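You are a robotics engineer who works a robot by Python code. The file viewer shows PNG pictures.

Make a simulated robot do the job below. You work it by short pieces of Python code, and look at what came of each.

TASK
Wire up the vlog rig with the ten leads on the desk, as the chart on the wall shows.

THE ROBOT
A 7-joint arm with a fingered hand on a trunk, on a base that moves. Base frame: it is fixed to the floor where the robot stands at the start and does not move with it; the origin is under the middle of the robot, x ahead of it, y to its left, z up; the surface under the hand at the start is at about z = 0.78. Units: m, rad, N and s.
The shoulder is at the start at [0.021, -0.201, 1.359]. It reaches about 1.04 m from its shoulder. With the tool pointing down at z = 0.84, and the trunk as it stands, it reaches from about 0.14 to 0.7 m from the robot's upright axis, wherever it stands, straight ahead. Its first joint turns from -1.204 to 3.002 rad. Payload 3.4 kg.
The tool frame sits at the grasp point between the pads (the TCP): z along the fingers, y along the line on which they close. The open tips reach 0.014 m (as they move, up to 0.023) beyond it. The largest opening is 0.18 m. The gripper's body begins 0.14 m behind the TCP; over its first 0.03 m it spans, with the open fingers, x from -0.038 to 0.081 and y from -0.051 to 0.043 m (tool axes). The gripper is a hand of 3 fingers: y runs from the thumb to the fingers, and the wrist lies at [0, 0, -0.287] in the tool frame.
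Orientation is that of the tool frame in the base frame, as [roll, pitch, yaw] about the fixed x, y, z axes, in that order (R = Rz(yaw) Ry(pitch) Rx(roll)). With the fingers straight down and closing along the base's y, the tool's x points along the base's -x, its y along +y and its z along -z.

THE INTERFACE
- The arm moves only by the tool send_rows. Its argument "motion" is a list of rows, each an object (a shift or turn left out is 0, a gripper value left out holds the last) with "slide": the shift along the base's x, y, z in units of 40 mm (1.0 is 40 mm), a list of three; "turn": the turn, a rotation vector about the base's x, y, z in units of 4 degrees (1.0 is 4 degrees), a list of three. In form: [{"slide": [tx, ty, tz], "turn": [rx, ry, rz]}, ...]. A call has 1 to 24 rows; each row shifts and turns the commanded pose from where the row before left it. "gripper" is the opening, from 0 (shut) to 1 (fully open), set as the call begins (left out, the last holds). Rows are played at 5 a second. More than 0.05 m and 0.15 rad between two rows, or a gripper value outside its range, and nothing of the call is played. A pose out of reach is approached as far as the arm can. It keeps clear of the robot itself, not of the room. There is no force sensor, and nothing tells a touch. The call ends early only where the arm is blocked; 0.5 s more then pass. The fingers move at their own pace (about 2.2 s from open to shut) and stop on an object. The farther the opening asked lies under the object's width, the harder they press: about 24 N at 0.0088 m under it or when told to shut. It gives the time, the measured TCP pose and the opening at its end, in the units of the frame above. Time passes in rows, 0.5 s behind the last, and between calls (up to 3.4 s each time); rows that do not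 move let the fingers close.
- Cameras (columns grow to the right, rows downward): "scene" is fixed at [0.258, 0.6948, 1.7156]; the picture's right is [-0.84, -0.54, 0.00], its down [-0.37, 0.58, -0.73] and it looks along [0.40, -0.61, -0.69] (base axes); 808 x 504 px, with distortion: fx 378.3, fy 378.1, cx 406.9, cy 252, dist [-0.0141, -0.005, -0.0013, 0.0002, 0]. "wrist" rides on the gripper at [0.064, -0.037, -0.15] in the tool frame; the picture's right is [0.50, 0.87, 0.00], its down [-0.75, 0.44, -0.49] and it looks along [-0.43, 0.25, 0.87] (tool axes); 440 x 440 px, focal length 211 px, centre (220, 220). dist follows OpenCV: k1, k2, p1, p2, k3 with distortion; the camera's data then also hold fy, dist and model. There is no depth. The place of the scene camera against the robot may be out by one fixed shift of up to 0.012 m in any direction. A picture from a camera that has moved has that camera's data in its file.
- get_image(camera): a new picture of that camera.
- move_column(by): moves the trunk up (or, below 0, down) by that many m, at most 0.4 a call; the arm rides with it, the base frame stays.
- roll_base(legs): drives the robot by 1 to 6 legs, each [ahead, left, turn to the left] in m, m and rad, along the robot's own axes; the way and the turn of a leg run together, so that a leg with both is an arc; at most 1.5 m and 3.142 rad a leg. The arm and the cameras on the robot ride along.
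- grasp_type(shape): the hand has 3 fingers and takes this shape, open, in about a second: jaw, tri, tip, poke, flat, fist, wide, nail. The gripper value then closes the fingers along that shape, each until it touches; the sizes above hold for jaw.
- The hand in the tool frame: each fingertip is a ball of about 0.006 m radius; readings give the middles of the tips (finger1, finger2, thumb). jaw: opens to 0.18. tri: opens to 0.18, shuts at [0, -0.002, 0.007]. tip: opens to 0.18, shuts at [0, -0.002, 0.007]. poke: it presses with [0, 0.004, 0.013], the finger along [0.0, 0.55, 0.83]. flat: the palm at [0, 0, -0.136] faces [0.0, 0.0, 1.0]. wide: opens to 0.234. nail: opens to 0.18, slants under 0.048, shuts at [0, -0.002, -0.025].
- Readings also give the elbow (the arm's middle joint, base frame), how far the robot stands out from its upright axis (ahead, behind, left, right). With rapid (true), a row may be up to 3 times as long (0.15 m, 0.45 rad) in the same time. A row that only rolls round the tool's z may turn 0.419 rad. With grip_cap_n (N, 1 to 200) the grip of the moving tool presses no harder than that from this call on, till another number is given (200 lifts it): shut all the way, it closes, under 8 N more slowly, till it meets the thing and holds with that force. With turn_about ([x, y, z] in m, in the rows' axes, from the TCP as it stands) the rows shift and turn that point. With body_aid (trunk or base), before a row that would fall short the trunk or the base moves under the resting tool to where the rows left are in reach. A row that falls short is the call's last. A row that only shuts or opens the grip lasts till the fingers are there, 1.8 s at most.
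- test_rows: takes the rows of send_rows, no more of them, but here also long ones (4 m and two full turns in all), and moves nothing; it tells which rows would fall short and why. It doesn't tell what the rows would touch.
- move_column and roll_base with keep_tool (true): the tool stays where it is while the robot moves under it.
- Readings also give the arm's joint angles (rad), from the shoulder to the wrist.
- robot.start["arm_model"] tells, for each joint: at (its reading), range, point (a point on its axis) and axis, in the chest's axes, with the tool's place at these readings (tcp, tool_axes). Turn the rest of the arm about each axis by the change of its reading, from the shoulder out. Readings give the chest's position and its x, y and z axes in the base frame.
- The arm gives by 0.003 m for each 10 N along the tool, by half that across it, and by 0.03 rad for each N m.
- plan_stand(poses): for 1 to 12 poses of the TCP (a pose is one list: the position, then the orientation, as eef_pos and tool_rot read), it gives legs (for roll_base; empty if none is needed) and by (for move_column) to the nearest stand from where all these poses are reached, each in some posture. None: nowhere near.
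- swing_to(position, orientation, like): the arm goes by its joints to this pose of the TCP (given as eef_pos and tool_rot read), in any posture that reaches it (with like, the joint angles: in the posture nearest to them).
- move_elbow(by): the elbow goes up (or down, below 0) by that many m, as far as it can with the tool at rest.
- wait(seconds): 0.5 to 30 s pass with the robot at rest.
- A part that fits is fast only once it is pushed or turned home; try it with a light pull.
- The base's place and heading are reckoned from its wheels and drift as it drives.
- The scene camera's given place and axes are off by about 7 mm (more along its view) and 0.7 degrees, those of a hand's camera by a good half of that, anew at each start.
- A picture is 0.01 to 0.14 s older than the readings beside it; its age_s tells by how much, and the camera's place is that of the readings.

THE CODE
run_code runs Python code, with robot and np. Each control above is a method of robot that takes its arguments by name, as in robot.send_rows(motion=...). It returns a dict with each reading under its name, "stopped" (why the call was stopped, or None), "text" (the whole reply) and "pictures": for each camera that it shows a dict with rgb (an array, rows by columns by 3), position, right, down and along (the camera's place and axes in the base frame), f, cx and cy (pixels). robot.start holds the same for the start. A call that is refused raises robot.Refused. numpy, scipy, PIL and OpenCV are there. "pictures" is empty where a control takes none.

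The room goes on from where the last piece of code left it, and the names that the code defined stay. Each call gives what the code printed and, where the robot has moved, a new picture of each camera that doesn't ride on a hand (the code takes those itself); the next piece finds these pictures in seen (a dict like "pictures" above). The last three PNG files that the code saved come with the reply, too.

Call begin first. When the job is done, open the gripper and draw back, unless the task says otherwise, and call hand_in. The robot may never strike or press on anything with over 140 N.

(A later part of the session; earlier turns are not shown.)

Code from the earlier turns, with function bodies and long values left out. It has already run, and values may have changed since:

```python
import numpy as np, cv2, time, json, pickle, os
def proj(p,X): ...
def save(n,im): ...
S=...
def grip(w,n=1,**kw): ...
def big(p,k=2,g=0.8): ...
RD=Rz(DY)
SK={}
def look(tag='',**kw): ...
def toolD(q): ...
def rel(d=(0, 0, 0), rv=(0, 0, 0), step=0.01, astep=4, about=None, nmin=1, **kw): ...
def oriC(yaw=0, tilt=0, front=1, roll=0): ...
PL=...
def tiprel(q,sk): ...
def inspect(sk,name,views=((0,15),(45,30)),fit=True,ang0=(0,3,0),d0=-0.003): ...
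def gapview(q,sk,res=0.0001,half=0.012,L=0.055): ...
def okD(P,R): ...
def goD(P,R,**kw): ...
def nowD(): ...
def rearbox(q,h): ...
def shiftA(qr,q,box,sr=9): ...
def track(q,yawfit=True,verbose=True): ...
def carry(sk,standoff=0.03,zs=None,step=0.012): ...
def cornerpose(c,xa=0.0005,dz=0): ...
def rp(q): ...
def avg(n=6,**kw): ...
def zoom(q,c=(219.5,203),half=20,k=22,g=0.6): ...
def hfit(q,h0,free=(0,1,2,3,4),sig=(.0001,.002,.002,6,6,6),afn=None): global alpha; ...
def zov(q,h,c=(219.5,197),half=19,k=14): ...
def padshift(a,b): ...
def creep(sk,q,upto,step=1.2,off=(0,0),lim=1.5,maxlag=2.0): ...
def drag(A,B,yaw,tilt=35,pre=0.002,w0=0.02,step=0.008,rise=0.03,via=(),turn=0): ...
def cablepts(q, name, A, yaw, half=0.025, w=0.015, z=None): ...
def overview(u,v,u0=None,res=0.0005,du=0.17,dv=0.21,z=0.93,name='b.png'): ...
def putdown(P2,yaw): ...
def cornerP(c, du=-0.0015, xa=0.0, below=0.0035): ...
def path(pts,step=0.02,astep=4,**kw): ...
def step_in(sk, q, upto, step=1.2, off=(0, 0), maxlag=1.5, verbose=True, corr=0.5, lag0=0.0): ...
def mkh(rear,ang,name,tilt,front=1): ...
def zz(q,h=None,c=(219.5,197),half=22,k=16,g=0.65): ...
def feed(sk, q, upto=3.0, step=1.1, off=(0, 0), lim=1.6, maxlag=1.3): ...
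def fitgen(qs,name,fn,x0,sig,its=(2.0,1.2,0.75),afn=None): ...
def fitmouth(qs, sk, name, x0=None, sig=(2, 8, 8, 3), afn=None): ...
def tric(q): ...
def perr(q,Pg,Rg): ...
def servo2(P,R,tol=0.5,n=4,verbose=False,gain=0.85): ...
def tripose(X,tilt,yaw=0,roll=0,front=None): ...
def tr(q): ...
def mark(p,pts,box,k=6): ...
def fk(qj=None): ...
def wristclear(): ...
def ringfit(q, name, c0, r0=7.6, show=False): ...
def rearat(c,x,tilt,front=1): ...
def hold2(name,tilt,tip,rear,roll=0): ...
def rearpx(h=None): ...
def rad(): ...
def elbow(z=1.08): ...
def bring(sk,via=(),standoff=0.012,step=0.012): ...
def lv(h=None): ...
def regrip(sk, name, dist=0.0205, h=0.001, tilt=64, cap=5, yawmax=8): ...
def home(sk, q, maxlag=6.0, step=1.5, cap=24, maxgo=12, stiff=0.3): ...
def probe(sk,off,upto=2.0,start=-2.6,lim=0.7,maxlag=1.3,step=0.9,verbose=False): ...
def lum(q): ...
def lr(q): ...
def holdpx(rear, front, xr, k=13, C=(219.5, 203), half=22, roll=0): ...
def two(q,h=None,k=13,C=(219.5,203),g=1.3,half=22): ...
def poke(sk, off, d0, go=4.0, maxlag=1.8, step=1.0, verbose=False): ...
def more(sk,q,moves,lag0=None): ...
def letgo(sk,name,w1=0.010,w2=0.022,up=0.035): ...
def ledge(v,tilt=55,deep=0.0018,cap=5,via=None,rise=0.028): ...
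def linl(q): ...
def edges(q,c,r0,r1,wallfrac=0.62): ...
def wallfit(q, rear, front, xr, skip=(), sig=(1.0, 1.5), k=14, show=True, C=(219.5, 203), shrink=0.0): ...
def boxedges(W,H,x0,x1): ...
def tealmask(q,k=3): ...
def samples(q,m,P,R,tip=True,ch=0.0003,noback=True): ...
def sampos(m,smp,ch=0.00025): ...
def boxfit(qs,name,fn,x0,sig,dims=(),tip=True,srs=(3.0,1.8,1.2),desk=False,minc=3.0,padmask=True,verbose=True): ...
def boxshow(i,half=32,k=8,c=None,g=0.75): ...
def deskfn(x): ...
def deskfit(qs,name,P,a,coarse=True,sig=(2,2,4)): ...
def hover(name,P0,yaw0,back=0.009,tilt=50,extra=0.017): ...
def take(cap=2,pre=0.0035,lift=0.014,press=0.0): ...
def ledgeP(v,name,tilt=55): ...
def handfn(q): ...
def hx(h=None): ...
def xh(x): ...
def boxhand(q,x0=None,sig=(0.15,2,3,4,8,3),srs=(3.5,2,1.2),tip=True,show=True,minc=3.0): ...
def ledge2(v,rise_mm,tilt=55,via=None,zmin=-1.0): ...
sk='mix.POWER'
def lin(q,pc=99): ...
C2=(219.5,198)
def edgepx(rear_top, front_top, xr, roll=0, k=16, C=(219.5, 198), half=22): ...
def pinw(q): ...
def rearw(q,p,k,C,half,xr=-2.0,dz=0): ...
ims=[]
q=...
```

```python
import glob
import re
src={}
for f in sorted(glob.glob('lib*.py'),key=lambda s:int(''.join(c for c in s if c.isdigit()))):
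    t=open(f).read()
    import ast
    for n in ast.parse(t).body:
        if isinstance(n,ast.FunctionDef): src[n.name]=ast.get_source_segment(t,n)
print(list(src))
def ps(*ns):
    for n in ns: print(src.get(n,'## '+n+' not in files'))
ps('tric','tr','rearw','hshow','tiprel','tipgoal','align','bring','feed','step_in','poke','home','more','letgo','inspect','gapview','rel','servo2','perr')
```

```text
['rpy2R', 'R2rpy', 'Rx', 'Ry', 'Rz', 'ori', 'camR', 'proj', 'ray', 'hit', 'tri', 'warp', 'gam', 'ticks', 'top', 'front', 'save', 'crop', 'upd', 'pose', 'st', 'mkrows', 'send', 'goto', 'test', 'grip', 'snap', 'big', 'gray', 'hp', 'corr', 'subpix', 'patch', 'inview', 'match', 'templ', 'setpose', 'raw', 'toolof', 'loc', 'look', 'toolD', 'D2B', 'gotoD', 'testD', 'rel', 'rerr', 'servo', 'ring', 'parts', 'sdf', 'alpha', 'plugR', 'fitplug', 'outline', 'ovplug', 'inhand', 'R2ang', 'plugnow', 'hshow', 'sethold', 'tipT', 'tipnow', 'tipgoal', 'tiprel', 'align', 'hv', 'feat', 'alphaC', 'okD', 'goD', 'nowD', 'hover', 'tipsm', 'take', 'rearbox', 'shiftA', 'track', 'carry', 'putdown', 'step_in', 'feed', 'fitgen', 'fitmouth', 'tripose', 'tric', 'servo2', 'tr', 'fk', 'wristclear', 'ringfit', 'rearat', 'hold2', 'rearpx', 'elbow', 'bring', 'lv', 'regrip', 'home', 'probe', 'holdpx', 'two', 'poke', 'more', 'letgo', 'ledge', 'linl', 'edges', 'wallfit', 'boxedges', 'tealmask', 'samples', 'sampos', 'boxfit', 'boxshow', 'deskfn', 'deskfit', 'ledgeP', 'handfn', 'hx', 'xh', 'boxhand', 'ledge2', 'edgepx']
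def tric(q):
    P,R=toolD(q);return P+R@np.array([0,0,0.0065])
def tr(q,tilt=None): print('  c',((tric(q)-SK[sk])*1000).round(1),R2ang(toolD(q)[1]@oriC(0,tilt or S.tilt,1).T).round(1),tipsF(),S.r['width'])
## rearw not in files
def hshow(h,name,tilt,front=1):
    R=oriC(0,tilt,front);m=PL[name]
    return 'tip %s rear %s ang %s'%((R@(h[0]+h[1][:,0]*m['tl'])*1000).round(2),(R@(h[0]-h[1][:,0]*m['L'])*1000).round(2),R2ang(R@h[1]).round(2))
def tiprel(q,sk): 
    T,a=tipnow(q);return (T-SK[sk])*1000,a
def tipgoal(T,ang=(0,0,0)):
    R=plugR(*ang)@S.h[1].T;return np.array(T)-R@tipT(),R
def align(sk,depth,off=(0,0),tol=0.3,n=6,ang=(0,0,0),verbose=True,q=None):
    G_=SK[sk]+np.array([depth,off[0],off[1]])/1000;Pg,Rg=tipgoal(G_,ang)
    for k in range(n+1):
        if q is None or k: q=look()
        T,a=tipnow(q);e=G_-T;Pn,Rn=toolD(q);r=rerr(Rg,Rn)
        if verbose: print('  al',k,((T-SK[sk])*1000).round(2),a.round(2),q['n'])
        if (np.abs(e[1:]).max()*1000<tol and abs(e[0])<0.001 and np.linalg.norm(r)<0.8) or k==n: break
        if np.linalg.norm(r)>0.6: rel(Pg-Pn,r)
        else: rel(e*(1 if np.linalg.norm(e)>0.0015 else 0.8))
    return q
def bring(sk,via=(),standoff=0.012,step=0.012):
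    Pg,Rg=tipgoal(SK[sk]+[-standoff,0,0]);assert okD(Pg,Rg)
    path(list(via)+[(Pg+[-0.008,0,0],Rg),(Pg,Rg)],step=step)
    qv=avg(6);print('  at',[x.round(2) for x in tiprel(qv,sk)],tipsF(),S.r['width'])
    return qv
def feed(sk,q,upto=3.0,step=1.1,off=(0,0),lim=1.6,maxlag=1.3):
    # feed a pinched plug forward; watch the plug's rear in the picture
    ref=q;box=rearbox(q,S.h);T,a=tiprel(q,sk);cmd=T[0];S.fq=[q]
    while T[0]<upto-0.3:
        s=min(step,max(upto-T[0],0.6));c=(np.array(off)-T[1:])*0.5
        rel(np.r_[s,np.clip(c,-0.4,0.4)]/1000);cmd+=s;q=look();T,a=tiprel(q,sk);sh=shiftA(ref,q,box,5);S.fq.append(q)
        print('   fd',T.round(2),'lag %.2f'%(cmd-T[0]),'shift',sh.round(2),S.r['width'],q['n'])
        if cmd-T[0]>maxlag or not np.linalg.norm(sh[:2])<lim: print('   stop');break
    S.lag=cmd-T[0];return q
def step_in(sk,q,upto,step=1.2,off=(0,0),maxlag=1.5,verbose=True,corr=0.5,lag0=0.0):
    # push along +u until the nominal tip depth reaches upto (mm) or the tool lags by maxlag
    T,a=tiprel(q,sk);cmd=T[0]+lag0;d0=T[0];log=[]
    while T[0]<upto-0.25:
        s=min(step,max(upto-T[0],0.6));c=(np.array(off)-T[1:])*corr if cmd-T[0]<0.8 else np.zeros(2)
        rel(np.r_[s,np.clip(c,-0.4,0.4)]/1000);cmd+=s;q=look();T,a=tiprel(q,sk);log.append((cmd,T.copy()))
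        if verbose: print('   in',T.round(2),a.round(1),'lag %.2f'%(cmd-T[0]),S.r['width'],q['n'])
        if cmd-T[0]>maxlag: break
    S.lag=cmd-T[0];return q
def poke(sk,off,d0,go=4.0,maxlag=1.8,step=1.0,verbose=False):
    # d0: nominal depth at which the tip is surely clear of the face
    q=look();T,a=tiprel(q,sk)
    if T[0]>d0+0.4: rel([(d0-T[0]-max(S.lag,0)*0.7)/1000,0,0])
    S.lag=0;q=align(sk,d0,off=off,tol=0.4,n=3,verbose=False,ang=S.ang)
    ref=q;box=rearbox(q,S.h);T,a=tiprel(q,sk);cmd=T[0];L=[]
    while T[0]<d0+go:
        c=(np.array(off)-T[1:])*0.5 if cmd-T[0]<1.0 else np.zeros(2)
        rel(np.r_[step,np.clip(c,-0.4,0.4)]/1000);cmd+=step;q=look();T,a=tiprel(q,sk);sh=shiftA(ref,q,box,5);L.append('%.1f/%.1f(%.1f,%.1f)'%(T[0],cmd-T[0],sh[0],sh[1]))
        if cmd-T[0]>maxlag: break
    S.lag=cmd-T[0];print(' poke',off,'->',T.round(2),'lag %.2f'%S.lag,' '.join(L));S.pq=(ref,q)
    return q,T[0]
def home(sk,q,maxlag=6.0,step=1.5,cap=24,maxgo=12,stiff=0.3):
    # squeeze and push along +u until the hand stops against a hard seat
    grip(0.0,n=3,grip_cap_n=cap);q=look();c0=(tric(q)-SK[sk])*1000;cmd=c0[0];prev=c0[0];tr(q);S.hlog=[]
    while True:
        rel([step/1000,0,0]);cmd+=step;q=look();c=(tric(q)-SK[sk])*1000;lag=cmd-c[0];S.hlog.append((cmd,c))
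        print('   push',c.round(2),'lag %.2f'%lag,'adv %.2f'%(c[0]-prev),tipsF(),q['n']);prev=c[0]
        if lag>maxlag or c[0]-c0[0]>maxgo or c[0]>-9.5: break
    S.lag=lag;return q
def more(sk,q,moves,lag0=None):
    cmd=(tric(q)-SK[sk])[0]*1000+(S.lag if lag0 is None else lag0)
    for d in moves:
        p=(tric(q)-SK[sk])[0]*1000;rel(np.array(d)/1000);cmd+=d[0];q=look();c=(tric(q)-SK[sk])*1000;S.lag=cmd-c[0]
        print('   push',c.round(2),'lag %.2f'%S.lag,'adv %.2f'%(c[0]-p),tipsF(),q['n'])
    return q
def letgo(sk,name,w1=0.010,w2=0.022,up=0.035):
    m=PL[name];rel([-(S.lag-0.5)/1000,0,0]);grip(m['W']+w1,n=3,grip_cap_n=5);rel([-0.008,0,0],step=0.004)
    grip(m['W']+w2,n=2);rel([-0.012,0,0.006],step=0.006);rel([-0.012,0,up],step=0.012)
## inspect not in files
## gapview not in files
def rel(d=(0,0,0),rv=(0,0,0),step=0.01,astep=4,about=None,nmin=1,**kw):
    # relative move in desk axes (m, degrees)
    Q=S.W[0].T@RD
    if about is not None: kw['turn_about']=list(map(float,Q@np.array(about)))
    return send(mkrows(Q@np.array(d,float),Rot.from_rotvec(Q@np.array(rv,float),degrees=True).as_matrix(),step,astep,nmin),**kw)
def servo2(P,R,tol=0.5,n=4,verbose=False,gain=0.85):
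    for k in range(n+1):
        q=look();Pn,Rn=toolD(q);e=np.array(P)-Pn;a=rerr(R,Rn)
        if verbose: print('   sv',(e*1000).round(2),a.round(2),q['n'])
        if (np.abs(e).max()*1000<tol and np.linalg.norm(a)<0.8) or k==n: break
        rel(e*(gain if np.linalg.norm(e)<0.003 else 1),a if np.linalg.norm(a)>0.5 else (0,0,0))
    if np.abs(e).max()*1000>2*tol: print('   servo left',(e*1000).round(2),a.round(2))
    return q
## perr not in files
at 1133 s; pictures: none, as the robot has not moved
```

```python
ps('ledge','putdown','drag','overview','topD','wallfit','holdpx','hold2','rearat','gpose','pinpose','oriC','tipsF','rgrip','grip','goD','gotoD','path','look','avg','hv2','zz','lin','elbow','wristclear','shiftA','rearbox','servo')
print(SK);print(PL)
```

```text
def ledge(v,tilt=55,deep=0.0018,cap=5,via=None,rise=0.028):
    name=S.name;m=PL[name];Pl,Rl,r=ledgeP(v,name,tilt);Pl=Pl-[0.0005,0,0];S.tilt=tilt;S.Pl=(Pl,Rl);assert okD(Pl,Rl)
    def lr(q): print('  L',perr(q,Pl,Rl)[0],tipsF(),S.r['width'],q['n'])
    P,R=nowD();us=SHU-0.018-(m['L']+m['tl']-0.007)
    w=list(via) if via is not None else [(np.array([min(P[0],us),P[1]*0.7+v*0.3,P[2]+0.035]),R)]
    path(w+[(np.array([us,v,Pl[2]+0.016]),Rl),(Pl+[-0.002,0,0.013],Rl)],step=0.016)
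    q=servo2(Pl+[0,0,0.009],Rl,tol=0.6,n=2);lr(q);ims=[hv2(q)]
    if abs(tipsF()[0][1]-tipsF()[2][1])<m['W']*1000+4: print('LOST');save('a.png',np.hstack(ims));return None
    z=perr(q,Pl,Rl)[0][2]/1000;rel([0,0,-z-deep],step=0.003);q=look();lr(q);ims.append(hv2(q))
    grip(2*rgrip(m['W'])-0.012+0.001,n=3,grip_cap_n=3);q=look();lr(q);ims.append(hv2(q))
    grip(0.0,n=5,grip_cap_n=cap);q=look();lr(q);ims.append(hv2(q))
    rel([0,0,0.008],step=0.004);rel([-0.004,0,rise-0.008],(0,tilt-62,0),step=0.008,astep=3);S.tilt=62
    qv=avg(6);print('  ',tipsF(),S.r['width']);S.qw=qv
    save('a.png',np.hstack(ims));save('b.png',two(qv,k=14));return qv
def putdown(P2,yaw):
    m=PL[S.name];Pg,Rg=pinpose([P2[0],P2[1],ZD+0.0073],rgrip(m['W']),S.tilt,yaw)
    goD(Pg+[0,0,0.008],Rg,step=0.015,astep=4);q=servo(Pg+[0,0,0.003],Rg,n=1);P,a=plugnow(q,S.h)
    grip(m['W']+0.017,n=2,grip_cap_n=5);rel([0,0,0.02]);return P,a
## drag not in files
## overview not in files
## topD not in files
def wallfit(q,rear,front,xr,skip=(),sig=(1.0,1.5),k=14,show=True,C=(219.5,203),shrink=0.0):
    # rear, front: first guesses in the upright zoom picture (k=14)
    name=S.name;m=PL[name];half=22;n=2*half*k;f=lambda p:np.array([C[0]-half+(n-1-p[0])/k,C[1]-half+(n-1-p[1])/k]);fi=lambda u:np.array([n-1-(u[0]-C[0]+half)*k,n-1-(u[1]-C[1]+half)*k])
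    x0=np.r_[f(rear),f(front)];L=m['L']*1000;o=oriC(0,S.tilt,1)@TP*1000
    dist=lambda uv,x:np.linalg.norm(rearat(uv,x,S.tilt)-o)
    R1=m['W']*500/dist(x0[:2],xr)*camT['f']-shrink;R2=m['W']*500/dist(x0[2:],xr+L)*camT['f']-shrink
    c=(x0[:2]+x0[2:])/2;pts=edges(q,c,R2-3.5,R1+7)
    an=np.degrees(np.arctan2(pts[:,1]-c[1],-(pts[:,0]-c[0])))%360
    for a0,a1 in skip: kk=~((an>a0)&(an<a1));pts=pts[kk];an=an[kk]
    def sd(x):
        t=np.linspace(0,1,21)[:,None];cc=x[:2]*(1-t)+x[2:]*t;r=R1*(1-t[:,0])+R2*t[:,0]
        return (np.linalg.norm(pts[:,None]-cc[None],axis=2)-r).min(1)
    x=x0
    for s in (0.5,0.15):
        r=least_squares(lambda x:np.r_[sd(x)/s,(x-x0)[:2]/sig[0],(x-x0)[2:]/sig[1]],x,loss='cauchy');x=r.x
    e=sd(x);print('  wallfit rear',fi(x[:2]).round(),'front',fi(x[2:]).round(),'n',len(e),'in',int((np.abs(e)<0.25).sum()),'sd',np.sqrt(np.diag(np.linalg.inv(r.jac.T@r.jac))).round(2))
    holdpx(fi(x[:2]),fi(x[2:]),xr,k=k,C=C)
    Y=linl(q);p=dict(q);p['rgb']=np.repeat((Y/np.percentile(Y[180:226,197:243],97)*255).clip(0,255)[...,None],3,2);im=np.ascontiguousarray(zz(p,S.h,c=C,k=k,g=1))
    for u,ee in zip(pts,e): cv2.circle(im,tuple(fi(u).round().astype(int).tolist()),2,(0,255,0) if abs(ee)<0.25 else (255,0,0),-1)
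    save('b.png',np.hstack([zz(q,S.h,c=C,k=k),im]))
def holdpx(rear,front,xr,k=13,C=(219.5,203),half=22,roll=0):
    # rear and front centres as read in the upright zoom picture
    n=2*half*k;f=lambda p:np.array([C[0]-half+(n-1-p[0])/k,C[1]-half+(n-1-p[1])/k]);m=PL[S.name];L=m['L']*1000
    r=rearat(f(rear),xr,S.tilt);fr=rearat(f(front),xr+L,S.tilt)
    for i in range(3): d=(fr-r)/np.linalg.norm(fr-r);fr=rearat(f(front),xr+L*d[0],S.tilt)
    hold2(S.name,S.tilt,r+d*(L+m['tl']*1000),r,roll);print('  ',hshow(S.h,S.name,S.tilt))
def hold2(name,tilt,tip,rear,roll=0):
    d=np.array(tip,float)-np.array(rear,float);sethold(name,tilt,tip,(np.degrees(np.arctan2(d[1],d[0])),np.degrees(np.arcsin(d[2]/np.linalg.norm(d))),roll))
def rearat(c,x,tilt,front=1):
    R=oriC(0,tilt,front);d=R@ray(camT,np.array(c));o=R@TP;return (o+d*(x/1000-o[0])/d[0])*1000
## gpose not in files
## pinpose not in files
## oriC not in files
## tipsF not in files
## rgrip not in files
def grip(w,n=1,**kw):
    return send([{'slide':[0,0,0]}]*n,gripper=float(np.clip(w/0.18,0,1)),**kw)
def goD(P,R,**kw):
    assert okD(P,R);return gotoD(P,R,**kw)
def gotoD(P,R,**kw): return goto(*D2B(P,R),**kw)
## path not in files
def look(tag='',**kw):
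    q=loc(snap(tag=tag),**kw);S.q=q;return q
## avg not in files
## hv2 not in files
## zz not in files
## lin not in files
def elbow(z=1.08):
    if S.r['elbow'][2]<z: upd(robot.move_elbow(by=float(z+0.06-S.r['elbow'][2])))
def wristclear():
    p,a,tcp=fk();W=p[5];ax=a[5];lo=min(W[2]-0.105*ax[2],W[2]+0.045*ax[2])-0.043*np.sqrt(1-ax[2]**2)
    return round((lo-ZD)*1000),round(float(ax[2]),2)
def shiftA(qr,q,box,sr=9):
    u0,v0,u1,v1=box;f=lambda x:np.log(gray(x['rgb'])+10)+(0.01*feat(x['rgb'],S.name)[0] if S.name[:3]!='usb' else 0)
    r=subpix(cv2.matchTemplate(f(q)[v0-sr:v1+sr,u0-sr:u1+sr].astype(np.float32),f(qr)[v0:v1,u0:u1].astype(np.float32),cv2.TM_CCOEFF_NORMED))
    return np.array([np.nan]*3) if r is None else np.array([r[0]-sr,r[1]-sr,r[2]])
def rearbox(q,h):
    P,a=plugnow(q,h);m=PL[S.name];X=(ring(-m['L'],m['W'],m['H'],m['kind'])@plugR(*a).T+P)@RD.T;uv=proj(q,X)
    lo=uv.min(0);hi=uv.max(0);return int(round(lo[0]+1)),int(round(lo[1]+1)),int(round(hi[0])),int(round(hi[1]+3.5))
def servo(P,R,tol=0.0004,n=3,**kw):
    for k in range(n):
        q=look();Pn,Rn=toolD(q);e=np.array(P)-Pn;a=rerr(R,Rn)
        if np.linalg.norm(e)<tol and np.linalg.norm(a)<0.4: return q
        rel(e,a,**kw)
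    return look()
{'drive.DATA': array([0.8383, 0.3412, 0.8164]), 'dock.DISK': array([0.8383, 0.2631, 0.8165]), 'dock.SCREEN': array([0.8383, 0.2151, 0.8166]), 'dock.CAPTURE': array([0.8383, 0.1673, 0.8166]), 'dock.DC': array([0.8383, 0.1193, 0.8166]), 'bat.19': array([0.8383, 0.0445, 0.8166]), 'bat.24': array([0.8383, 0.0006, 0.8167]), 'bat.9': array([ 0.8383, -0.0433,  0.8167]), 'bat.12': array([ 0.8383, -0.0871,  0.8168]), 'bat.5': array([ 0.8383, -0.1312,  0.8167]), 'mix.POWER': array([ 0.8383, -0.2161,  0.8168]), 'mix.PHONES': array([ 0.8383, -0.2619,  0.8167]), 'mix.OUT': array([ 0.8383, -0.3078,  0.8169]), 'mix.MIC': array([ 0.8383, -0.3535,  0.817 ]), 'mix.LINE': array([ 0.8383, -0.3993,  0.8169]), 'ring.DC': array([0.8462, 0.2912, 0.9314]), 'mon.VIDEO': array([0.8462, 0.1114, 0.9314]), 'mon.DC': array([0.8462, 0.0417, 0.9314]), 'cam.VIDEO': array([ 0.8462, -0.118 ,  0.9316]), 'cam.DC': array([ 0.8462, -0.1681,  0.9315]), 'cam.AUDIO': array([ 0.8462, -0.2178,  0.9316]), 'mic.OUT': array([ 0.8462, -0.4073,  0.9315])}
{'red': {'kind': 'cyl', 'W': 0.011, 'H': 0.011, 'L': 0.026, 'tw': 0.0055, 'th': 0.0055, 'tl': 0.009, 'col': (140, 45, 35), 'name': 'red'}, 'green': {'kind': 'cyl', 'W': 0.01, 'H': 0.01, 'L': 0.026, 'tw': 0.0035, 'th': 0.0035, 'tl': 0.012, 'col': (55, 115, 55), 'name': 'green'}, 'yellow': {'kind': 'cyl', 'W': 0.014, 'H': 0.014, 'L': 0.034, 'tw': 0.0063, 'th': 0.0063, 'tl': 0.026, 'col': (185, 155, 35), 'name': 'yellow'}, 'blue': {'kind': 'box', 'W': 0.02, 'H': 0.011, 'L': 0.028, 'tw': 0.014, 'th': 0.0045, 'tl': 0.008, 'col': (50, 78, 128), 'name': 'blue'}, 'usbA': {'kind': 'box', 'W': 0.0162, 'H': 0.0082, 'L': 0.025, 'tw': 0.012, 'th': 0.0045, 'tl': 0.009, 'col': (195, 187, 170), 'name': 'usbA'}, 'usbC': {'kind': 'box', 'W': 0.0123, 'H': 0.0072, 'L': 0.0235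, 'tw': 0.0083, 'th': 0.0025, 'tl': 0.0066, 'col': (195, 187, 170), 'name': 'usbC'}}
at 1133 s; pictures: none, as the robot has not moved
```

```python
import inspect as _insp_mod
_I=_insp_mod
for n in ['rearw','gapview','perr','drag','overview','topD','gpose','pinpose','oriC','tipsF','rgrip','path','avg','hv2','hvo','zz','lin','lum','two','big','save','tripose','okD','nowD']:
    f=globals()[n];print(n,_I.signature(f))
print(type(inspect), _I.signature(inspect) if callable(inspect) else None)
q=avg(5);tr(q);print(S.lag, S.ang)
save('a.png',np.hstack([cv2.resize(np.ascontiguousarray(big(q,2)[::-1,::-1]),(704,704)),zz(q,None,c=C2,k=11,half=32)]))
```

```text
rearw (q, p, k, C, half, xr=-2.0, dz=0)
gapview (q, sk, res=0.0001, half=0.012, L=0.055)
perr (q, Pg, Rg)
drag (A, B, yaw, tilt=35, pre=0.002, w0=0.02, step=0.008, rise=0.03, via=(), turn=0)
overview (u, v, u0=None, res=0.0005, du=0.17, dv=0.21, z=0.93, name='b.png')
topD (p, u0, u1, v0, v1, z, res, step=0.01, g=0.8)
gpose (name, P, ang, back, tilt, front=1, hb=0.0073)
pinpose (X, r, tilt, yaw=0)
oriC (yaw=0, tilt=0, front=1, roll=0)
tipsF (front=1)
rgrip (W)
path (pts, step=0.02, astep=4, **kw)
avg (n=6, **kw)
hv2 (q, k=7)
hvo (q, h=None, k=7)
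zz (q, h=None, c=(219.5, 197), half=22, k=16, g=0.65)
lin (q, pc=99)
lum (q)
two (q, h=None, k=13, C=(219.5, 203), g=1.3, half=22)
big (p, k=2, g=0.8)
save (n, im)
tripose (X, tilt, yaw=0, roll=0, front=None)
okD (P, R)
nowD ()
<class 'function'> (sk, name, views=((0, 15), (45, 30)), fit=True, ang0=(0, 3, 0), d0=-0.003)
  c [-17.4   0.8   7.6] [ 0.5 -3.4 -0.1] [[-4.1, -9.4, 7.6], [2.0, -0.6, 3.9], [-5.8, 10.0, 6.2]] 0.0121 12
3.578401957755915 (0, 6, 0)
at 1133 s; pictures: a.png
```

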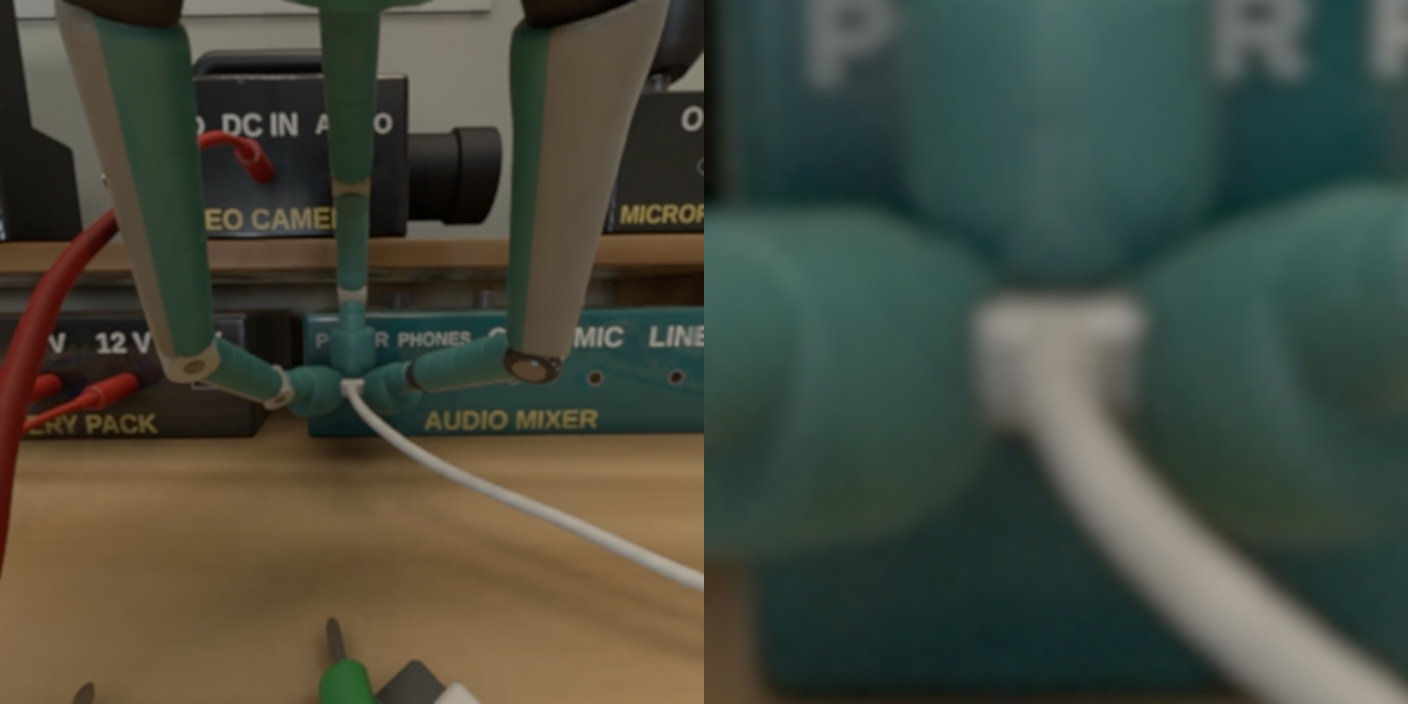

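```python
sk='mix.POWER';q0=q
q=more(sk,q,[(1.0,0,0),(1.0,0,0)])
qa=avg(4)
save('a.png',np.hstack([zz(q0,None,c=C2,k=16,half=22),zz(qa,None,c=C2,k=16,half=22)]))
```

```text
push [-17.05   0.7    7.72] lag 4.25 adv 0.33 [[-4.7, -9.4, 7.7], [2.0, -0.6, 3.9], [-5.9, 10.6, 6.9]] 11
   push [-16.84   0.67   7.87] lag 5.05 adv 0.20 [[-4.7, -9.4, 7.7], [2.0, -0.6, 3.9], [-7.1, 10.5, 5.8]] 14
at 1134 s; pictures: scene, a.png
```

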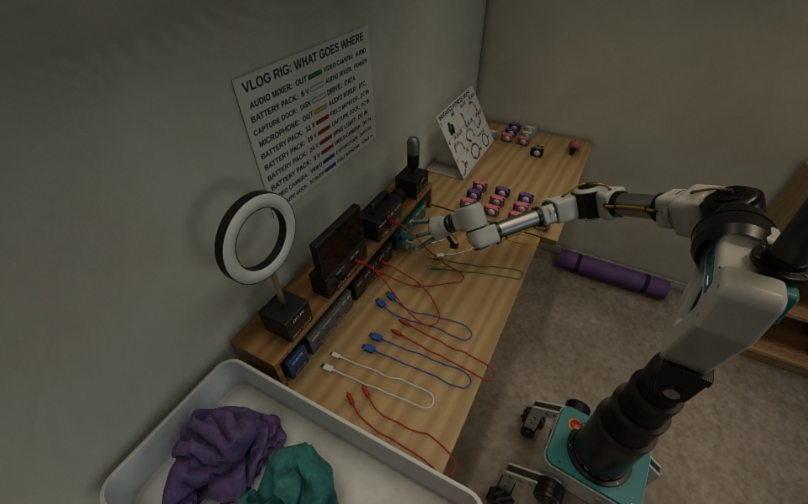

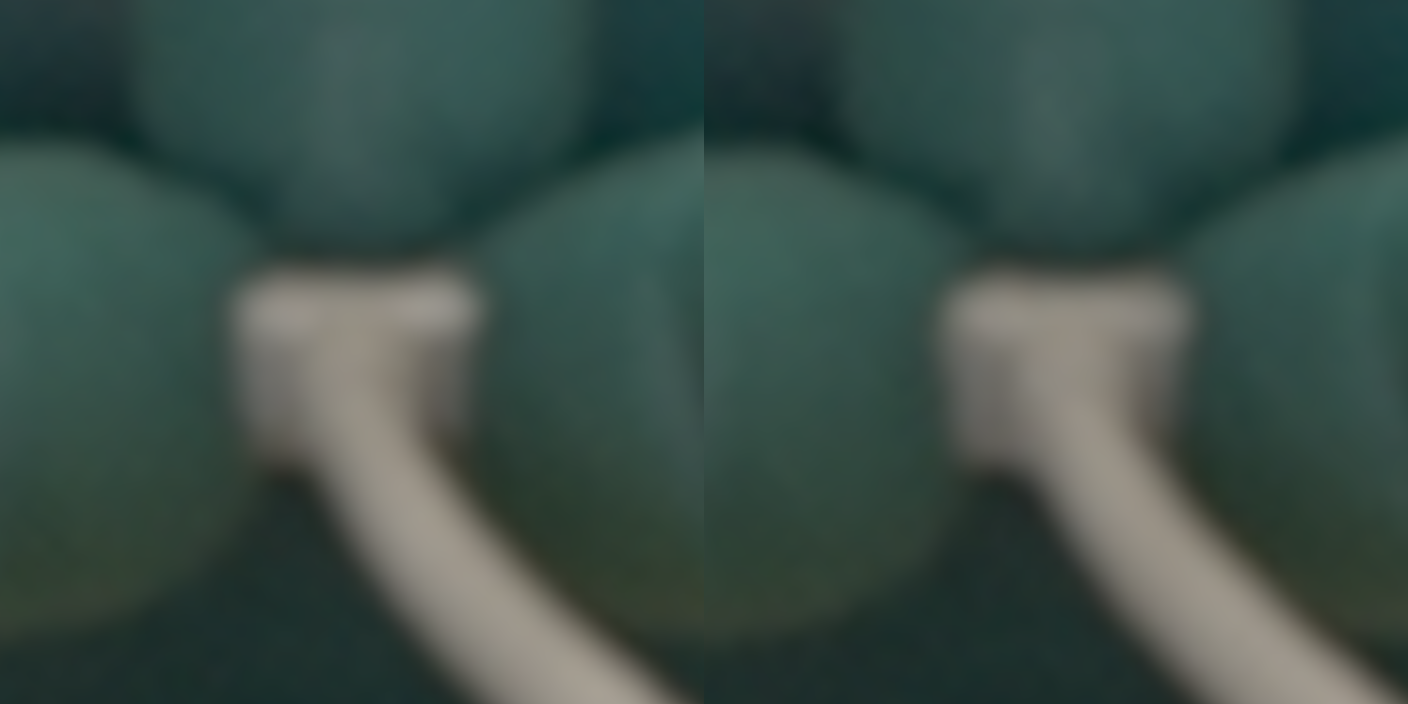

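```python
q=more(sk,q,[(1.0,0,0)])
ref=avg(3)
q=more(sk,q,[(-2.0,0,0),(-2.0,0,0),(-1.5,0,0),(-0.8,0,0),(-0.7,0,0),(-0.7,0,0)])
qa=avg(4)
save('a.png',np.hstack([zz(ref,None,c=C2,k=16,half=22),zz(qa,None,c=C2,k=16,half=22)]))
```

```text
push [-16.22   0.47   8.29] lag 5.42 adv 0.63 [[-4.7, -9.4, 7.7], [2.1, 1.2, 3.5], [-7.1, 10.5, 5.8]] 12
   push [-16.54   0.63   8.  ] lag 3.75 adv -0.32 [[-4.7, -9.4, 7.7], [2.1, 1.2, 3.5], [-7.1, 10.5, 5.8]] 14
   push [-17.12   0.53   8.01] lag 2.33 adv -0.58 [[-4.7, -9.4, 7.7], [1.8, 0.0, 4.6], [-7.1, 10.5, 5.8]] 13
   push [-17.41   0.46   7.99] lag 1.12 adv -0.29 [[-4.7, -9.4, 7.7], [1.8, 0.0, 4.6], [-7.1, 10.5, 5.8]] 14
   push [-17.4    0.37   7.99] lag 0.31 adv 0.01 [[-4.7, -9.4, 7.7], [1.8, 0.0, 4.6], [-7.1, 10.5, 5.8]] 14
   push [-17.84  -0.     8.06] lag 0.05 adv -0.44 [[-4.6, -10.7, 7.1], [4.3, 0.0, 5.1], [-6.3, 10.5, 7.5]] 14
   push [-18.55  -0.93   7.6 ] lag 0.06 adv -0.71 [[-3.2, -10.9, 7.9], [2.3, 0.5, 2.9], [-5.8, 10.0, 6.1]] 14
at 1140 s; pictures: scene, a.png
```

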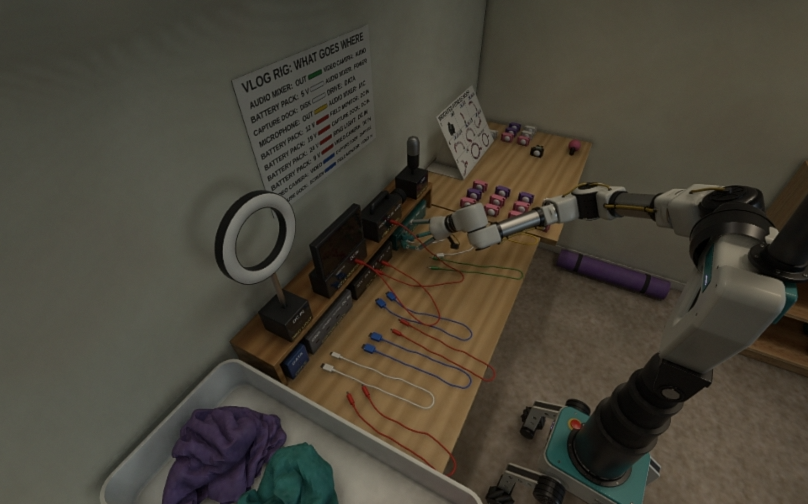

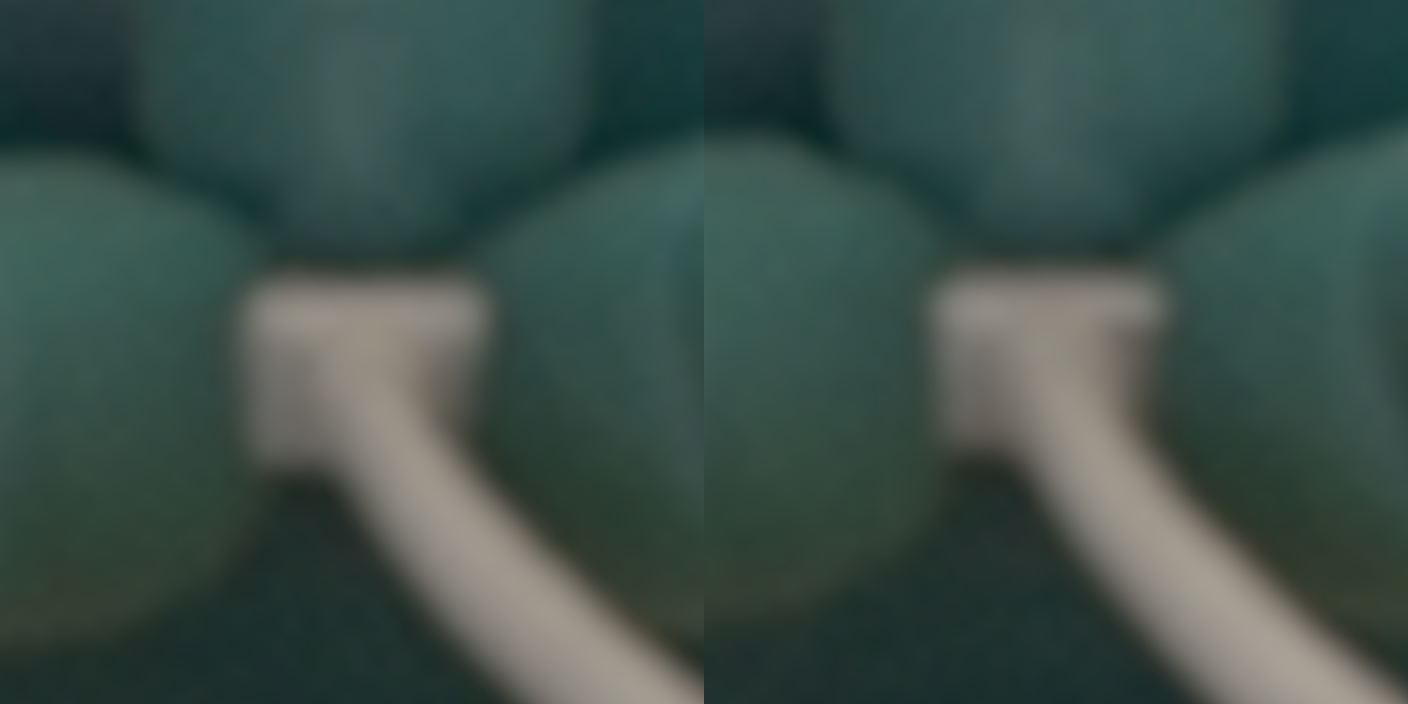

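```python
q=more(sk,q,[(-0.7,0,0),(-0.7,0,0)])
qb=avg(4)
save('a.png',np.hstack([zz(qa,None,c=C2,k=16,half=22),zz(qb,None,c=C2,k=16,half=22)]))
```

```text
push [-18.67  -1.07   7.95] lag -0.53 adv -0.11 [[-3.2, -10.9, 7.9], [1.4, 0.5, 4.7], [-5.8, 10.0, 6.1]] 12
   push [-18.81  -1.03   8.02] lag -1.08 adv -0.15 [[-3.2, -10.9, 7.9], [1.4, 0.5, 4.7], [-5.8, 10.0, 6.1]] 13
at 1141 s; pictures: scene, a.png
```

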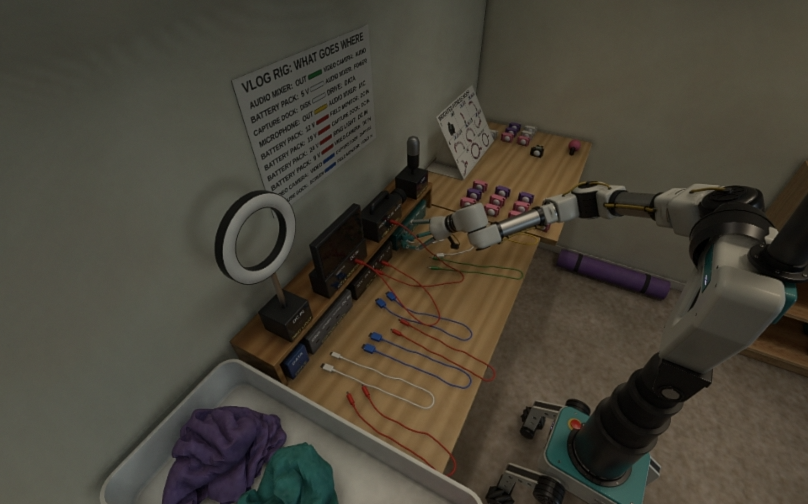

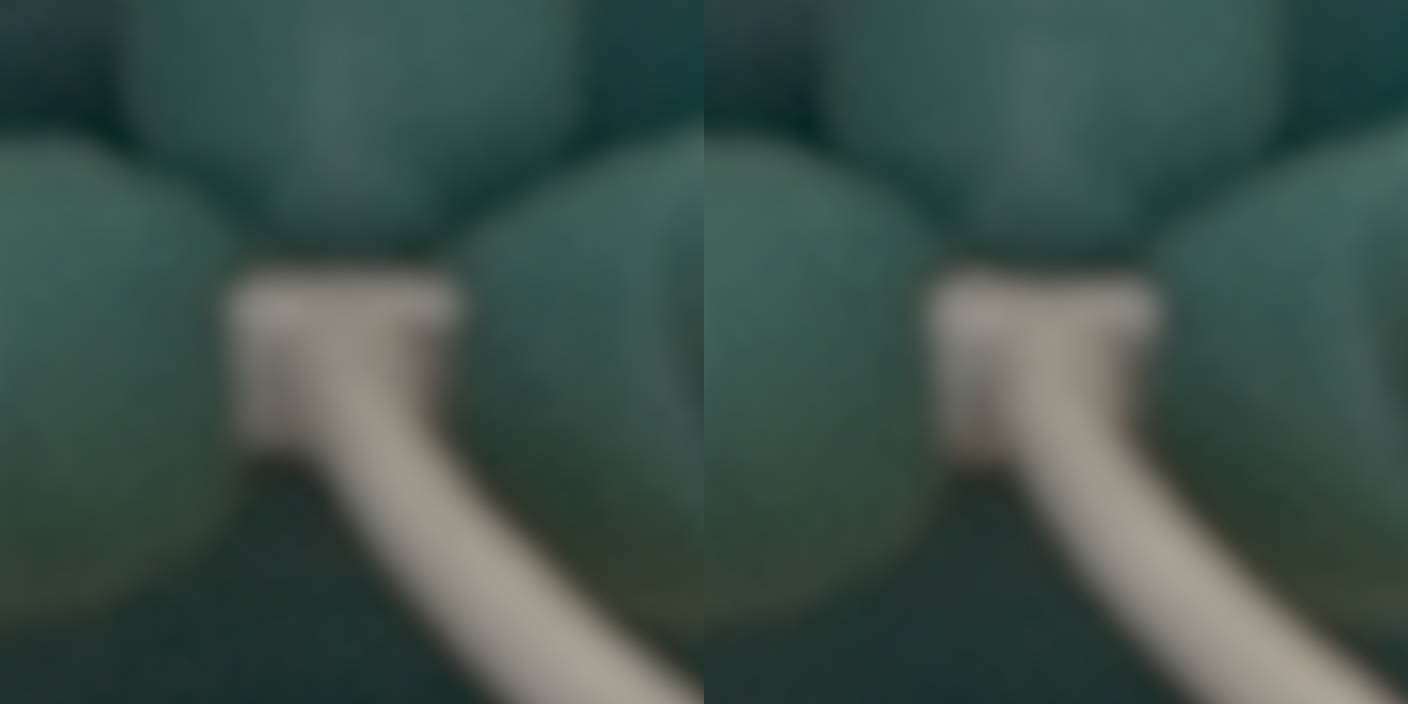

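```python
q=more(sk,q,[(2.0,0.5,0),(1.5,0.3,0),(1.5,0,0),(1.0,0,0)])
letgo(sk,'usbC',w1=0.006)
r=inspect(sk,'usbC',views=((0,15),),fit=False)
print(type(r))
```

```text
push [-18.55  -0.45   7.96] lag 0.65 adv 0.27 [[-3.4, -9.8, 6.6], [1.4, 0.5, 4.7], [-5.8, 10.0, 6.1]] 12
   push [-18.15   0.07   7.76] lag 1.75 adv 0.40 [[-3.4, -9.8, 6.6], [3.0, -0.6, 3.9], [-6.4, 10.1, 6.7]] 14
   push [-17.49   0.41   8.21] lag 2.60 adv 0.66 [[-3.4, -10.4, 6.4], [1.8, -0.6, 4.4], [-6.1, 9.4, 5.9]] 12
   push [-16.98   0.33   8.29] lag 3.09 adv 0.51 [[-5.3, -10.3, 5.9], [0.8, 0.0, 2.5], [-6.1, 9.4, 5.9]] 11
<class 'list'>
at 1151 s; pictures: scene
```

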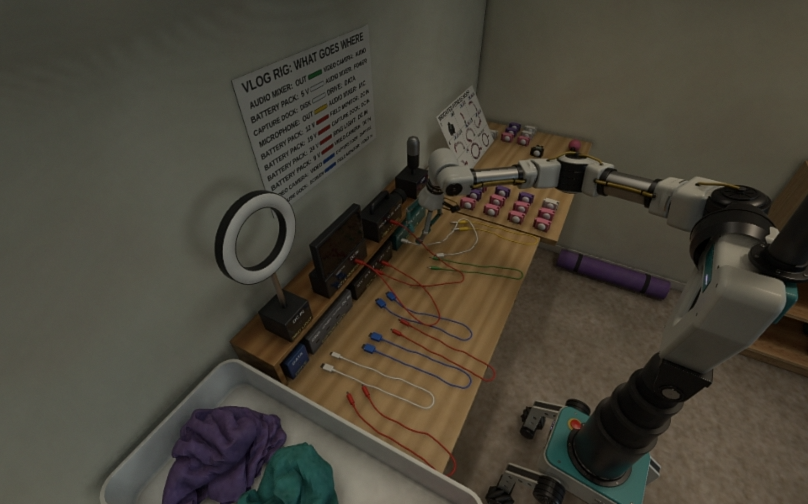

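```python
g=gapview(r[0],sk);print(g.shape)
save('a.png',np.hstack([cv2.resize(np.ascontiguousarray(big(r[0],2)[::-1,::-1]),(800,800)),cv2.resize(g,(int(g.shape[1]*800/g.shape[0]),800))]))
```

```text
(550, 240, 3)
at 1151 s; pictures: a.png
```

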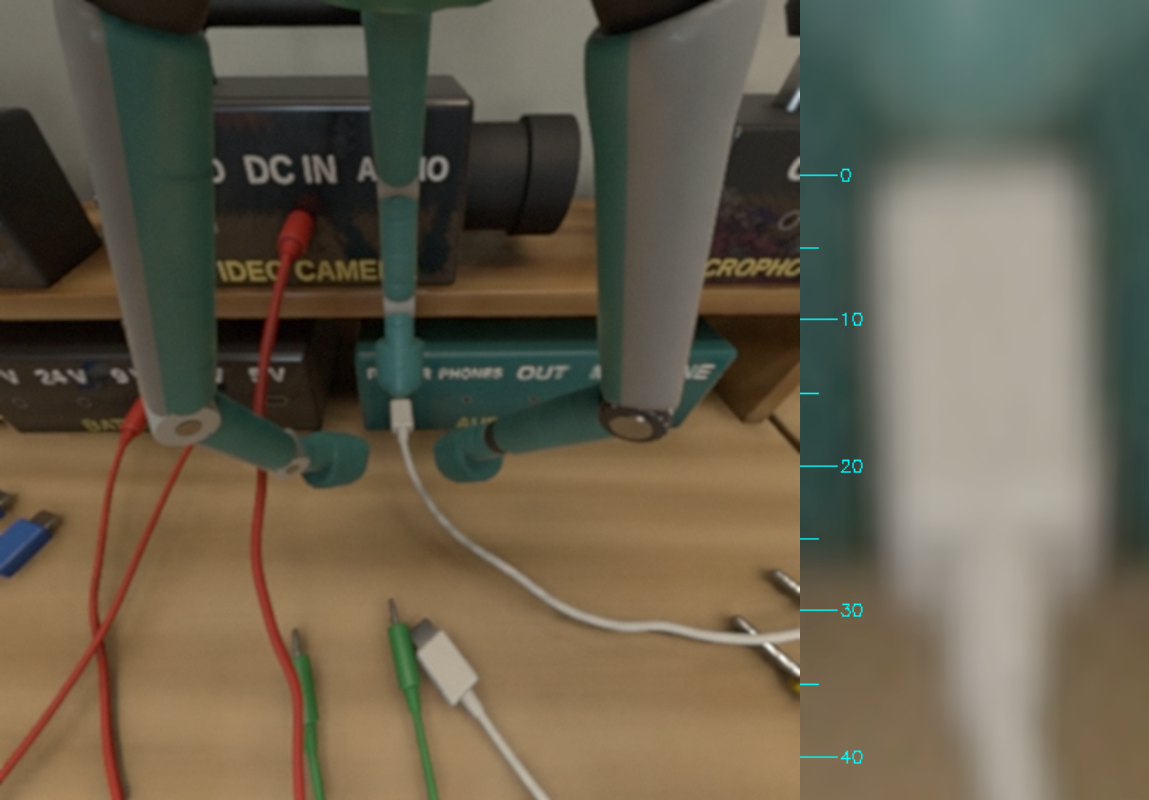

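```python
grip(0.06,n=2)
r2=inspect(sk,'usbC',views=((60,25),(20,45)),fit=False)
def seatfit(qs,sk,name,d0=-1.0,show=True):
    P0=SK[sk]
    fn=lambda x:(P0+np.array(x[:3])/1000,np.array(x[3:6]))
    y=boxfit(qs,name,fn,(d0,0,0,0,2,0),(3,1,1,3,3,2),srs=(3,2,1.2),tip=False,verbose=True)
    if show: save('b.png',np.hstack([boxshow(i,24,10) for i in range(len(S.obs))]))
    return y
y=seatfit(r+r2,sk,'usbC')
def cropat(q,X,half=24,k=14,g=0.7):
    c=proj(q,RD@np.array(X));return zz(q,None,c=tuple(c),half=half,k=k,g=g)
save('a.png',np.hstack([cropat(x,SK[sk]+[-0.008,0,0]) for x in r2]))
```

```text
boxfit [-3.68  0.15  0.66  3.08  2.08  3.03] {} sd [0.35 0.15 0.27 0.59 0.87 1.55] n 135 med 1.05
at 1158 s; pictures: scene, b.png, a.png
```

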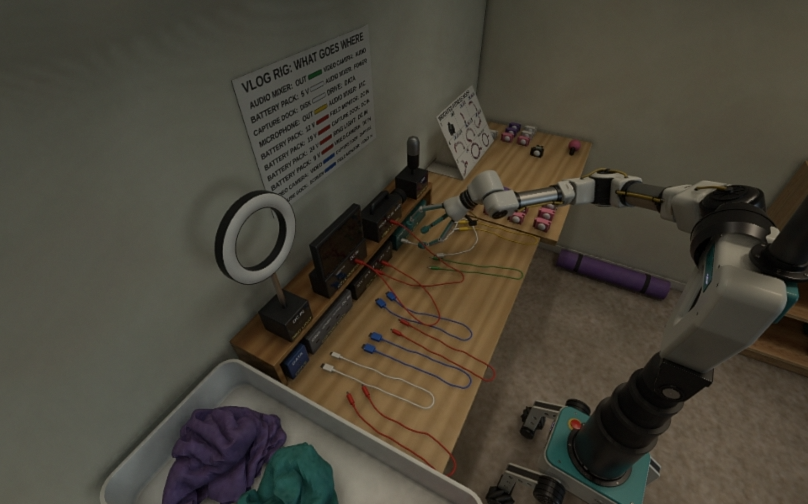

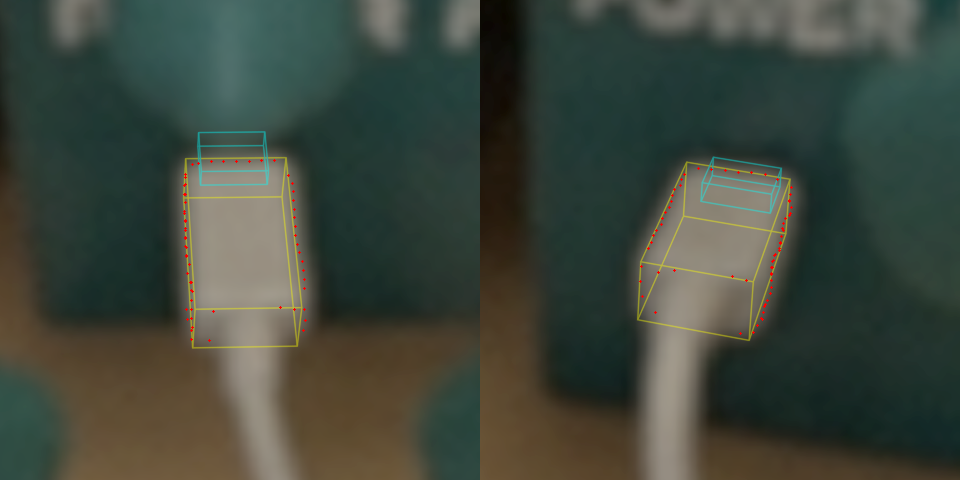

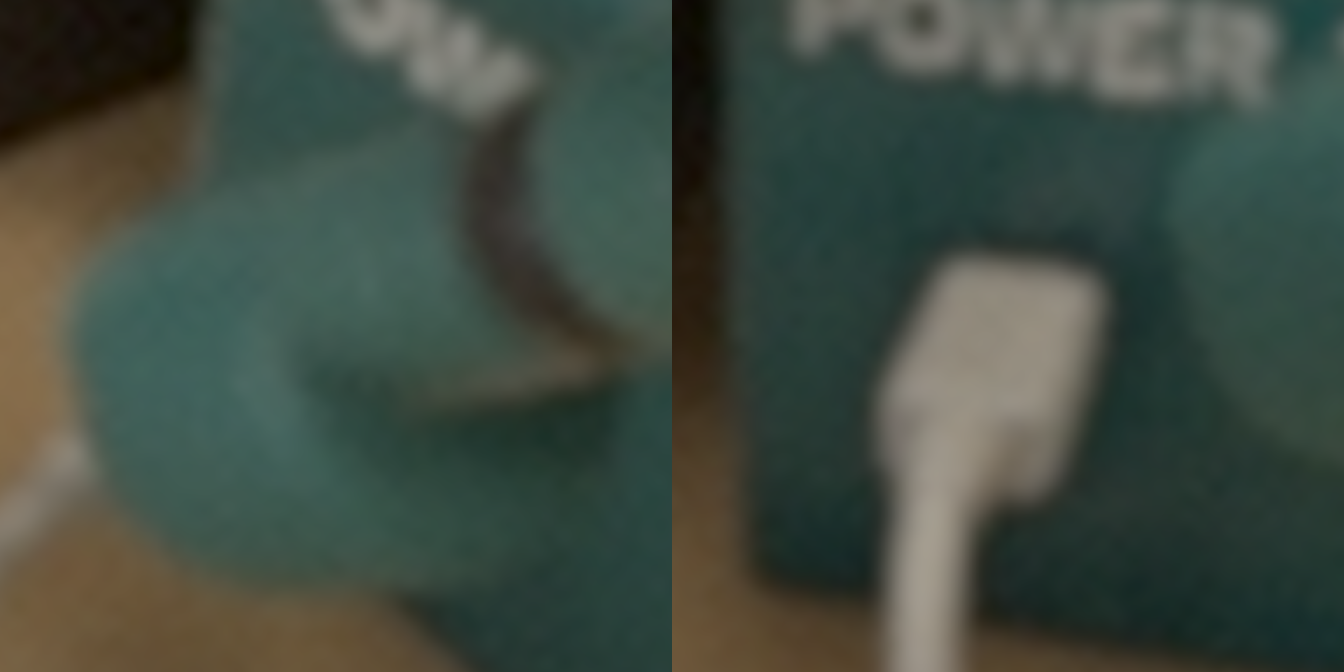

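```python
def sideview(sk,yaw=70,tilt=20,u=-0.063,dv=0.035,dz=0.045,n=4):
    P=SK[sk]+[u,dv*np.sign(yaw),dz];R=oriC(yaw,tilt,1);assert okD(P,R)
    Pn,Rn=nowD()
    if Pn[0]>P[0]+0.004: rel([P[0]-Pn[0],0,0])
    if S.r['width']>0.02: grip(0.012,n=1,grip_cap_n=5)
    goD(P,R);return avg(n)
qs1=sideview(sk,70,20)
y=seatfit([qs1,r2[1]],sk,'usbC')
save('a.png',np.hstack([cv2.resize(np.ascontiguousarray(big(qs1,2)[::-1,::-1]),(672,672)),cropat(qs1,SK[sk]+[-0.008,0,0])]))
```

```text
boxfit [-3.77  0.04  0.84  4.38  1.97  2.39] {} sd [0.19 0.15 0.24 0.6  0.76 1.21] n 132 med 0.96
at 1162 s; pictures: scene, b.png, a.png
```

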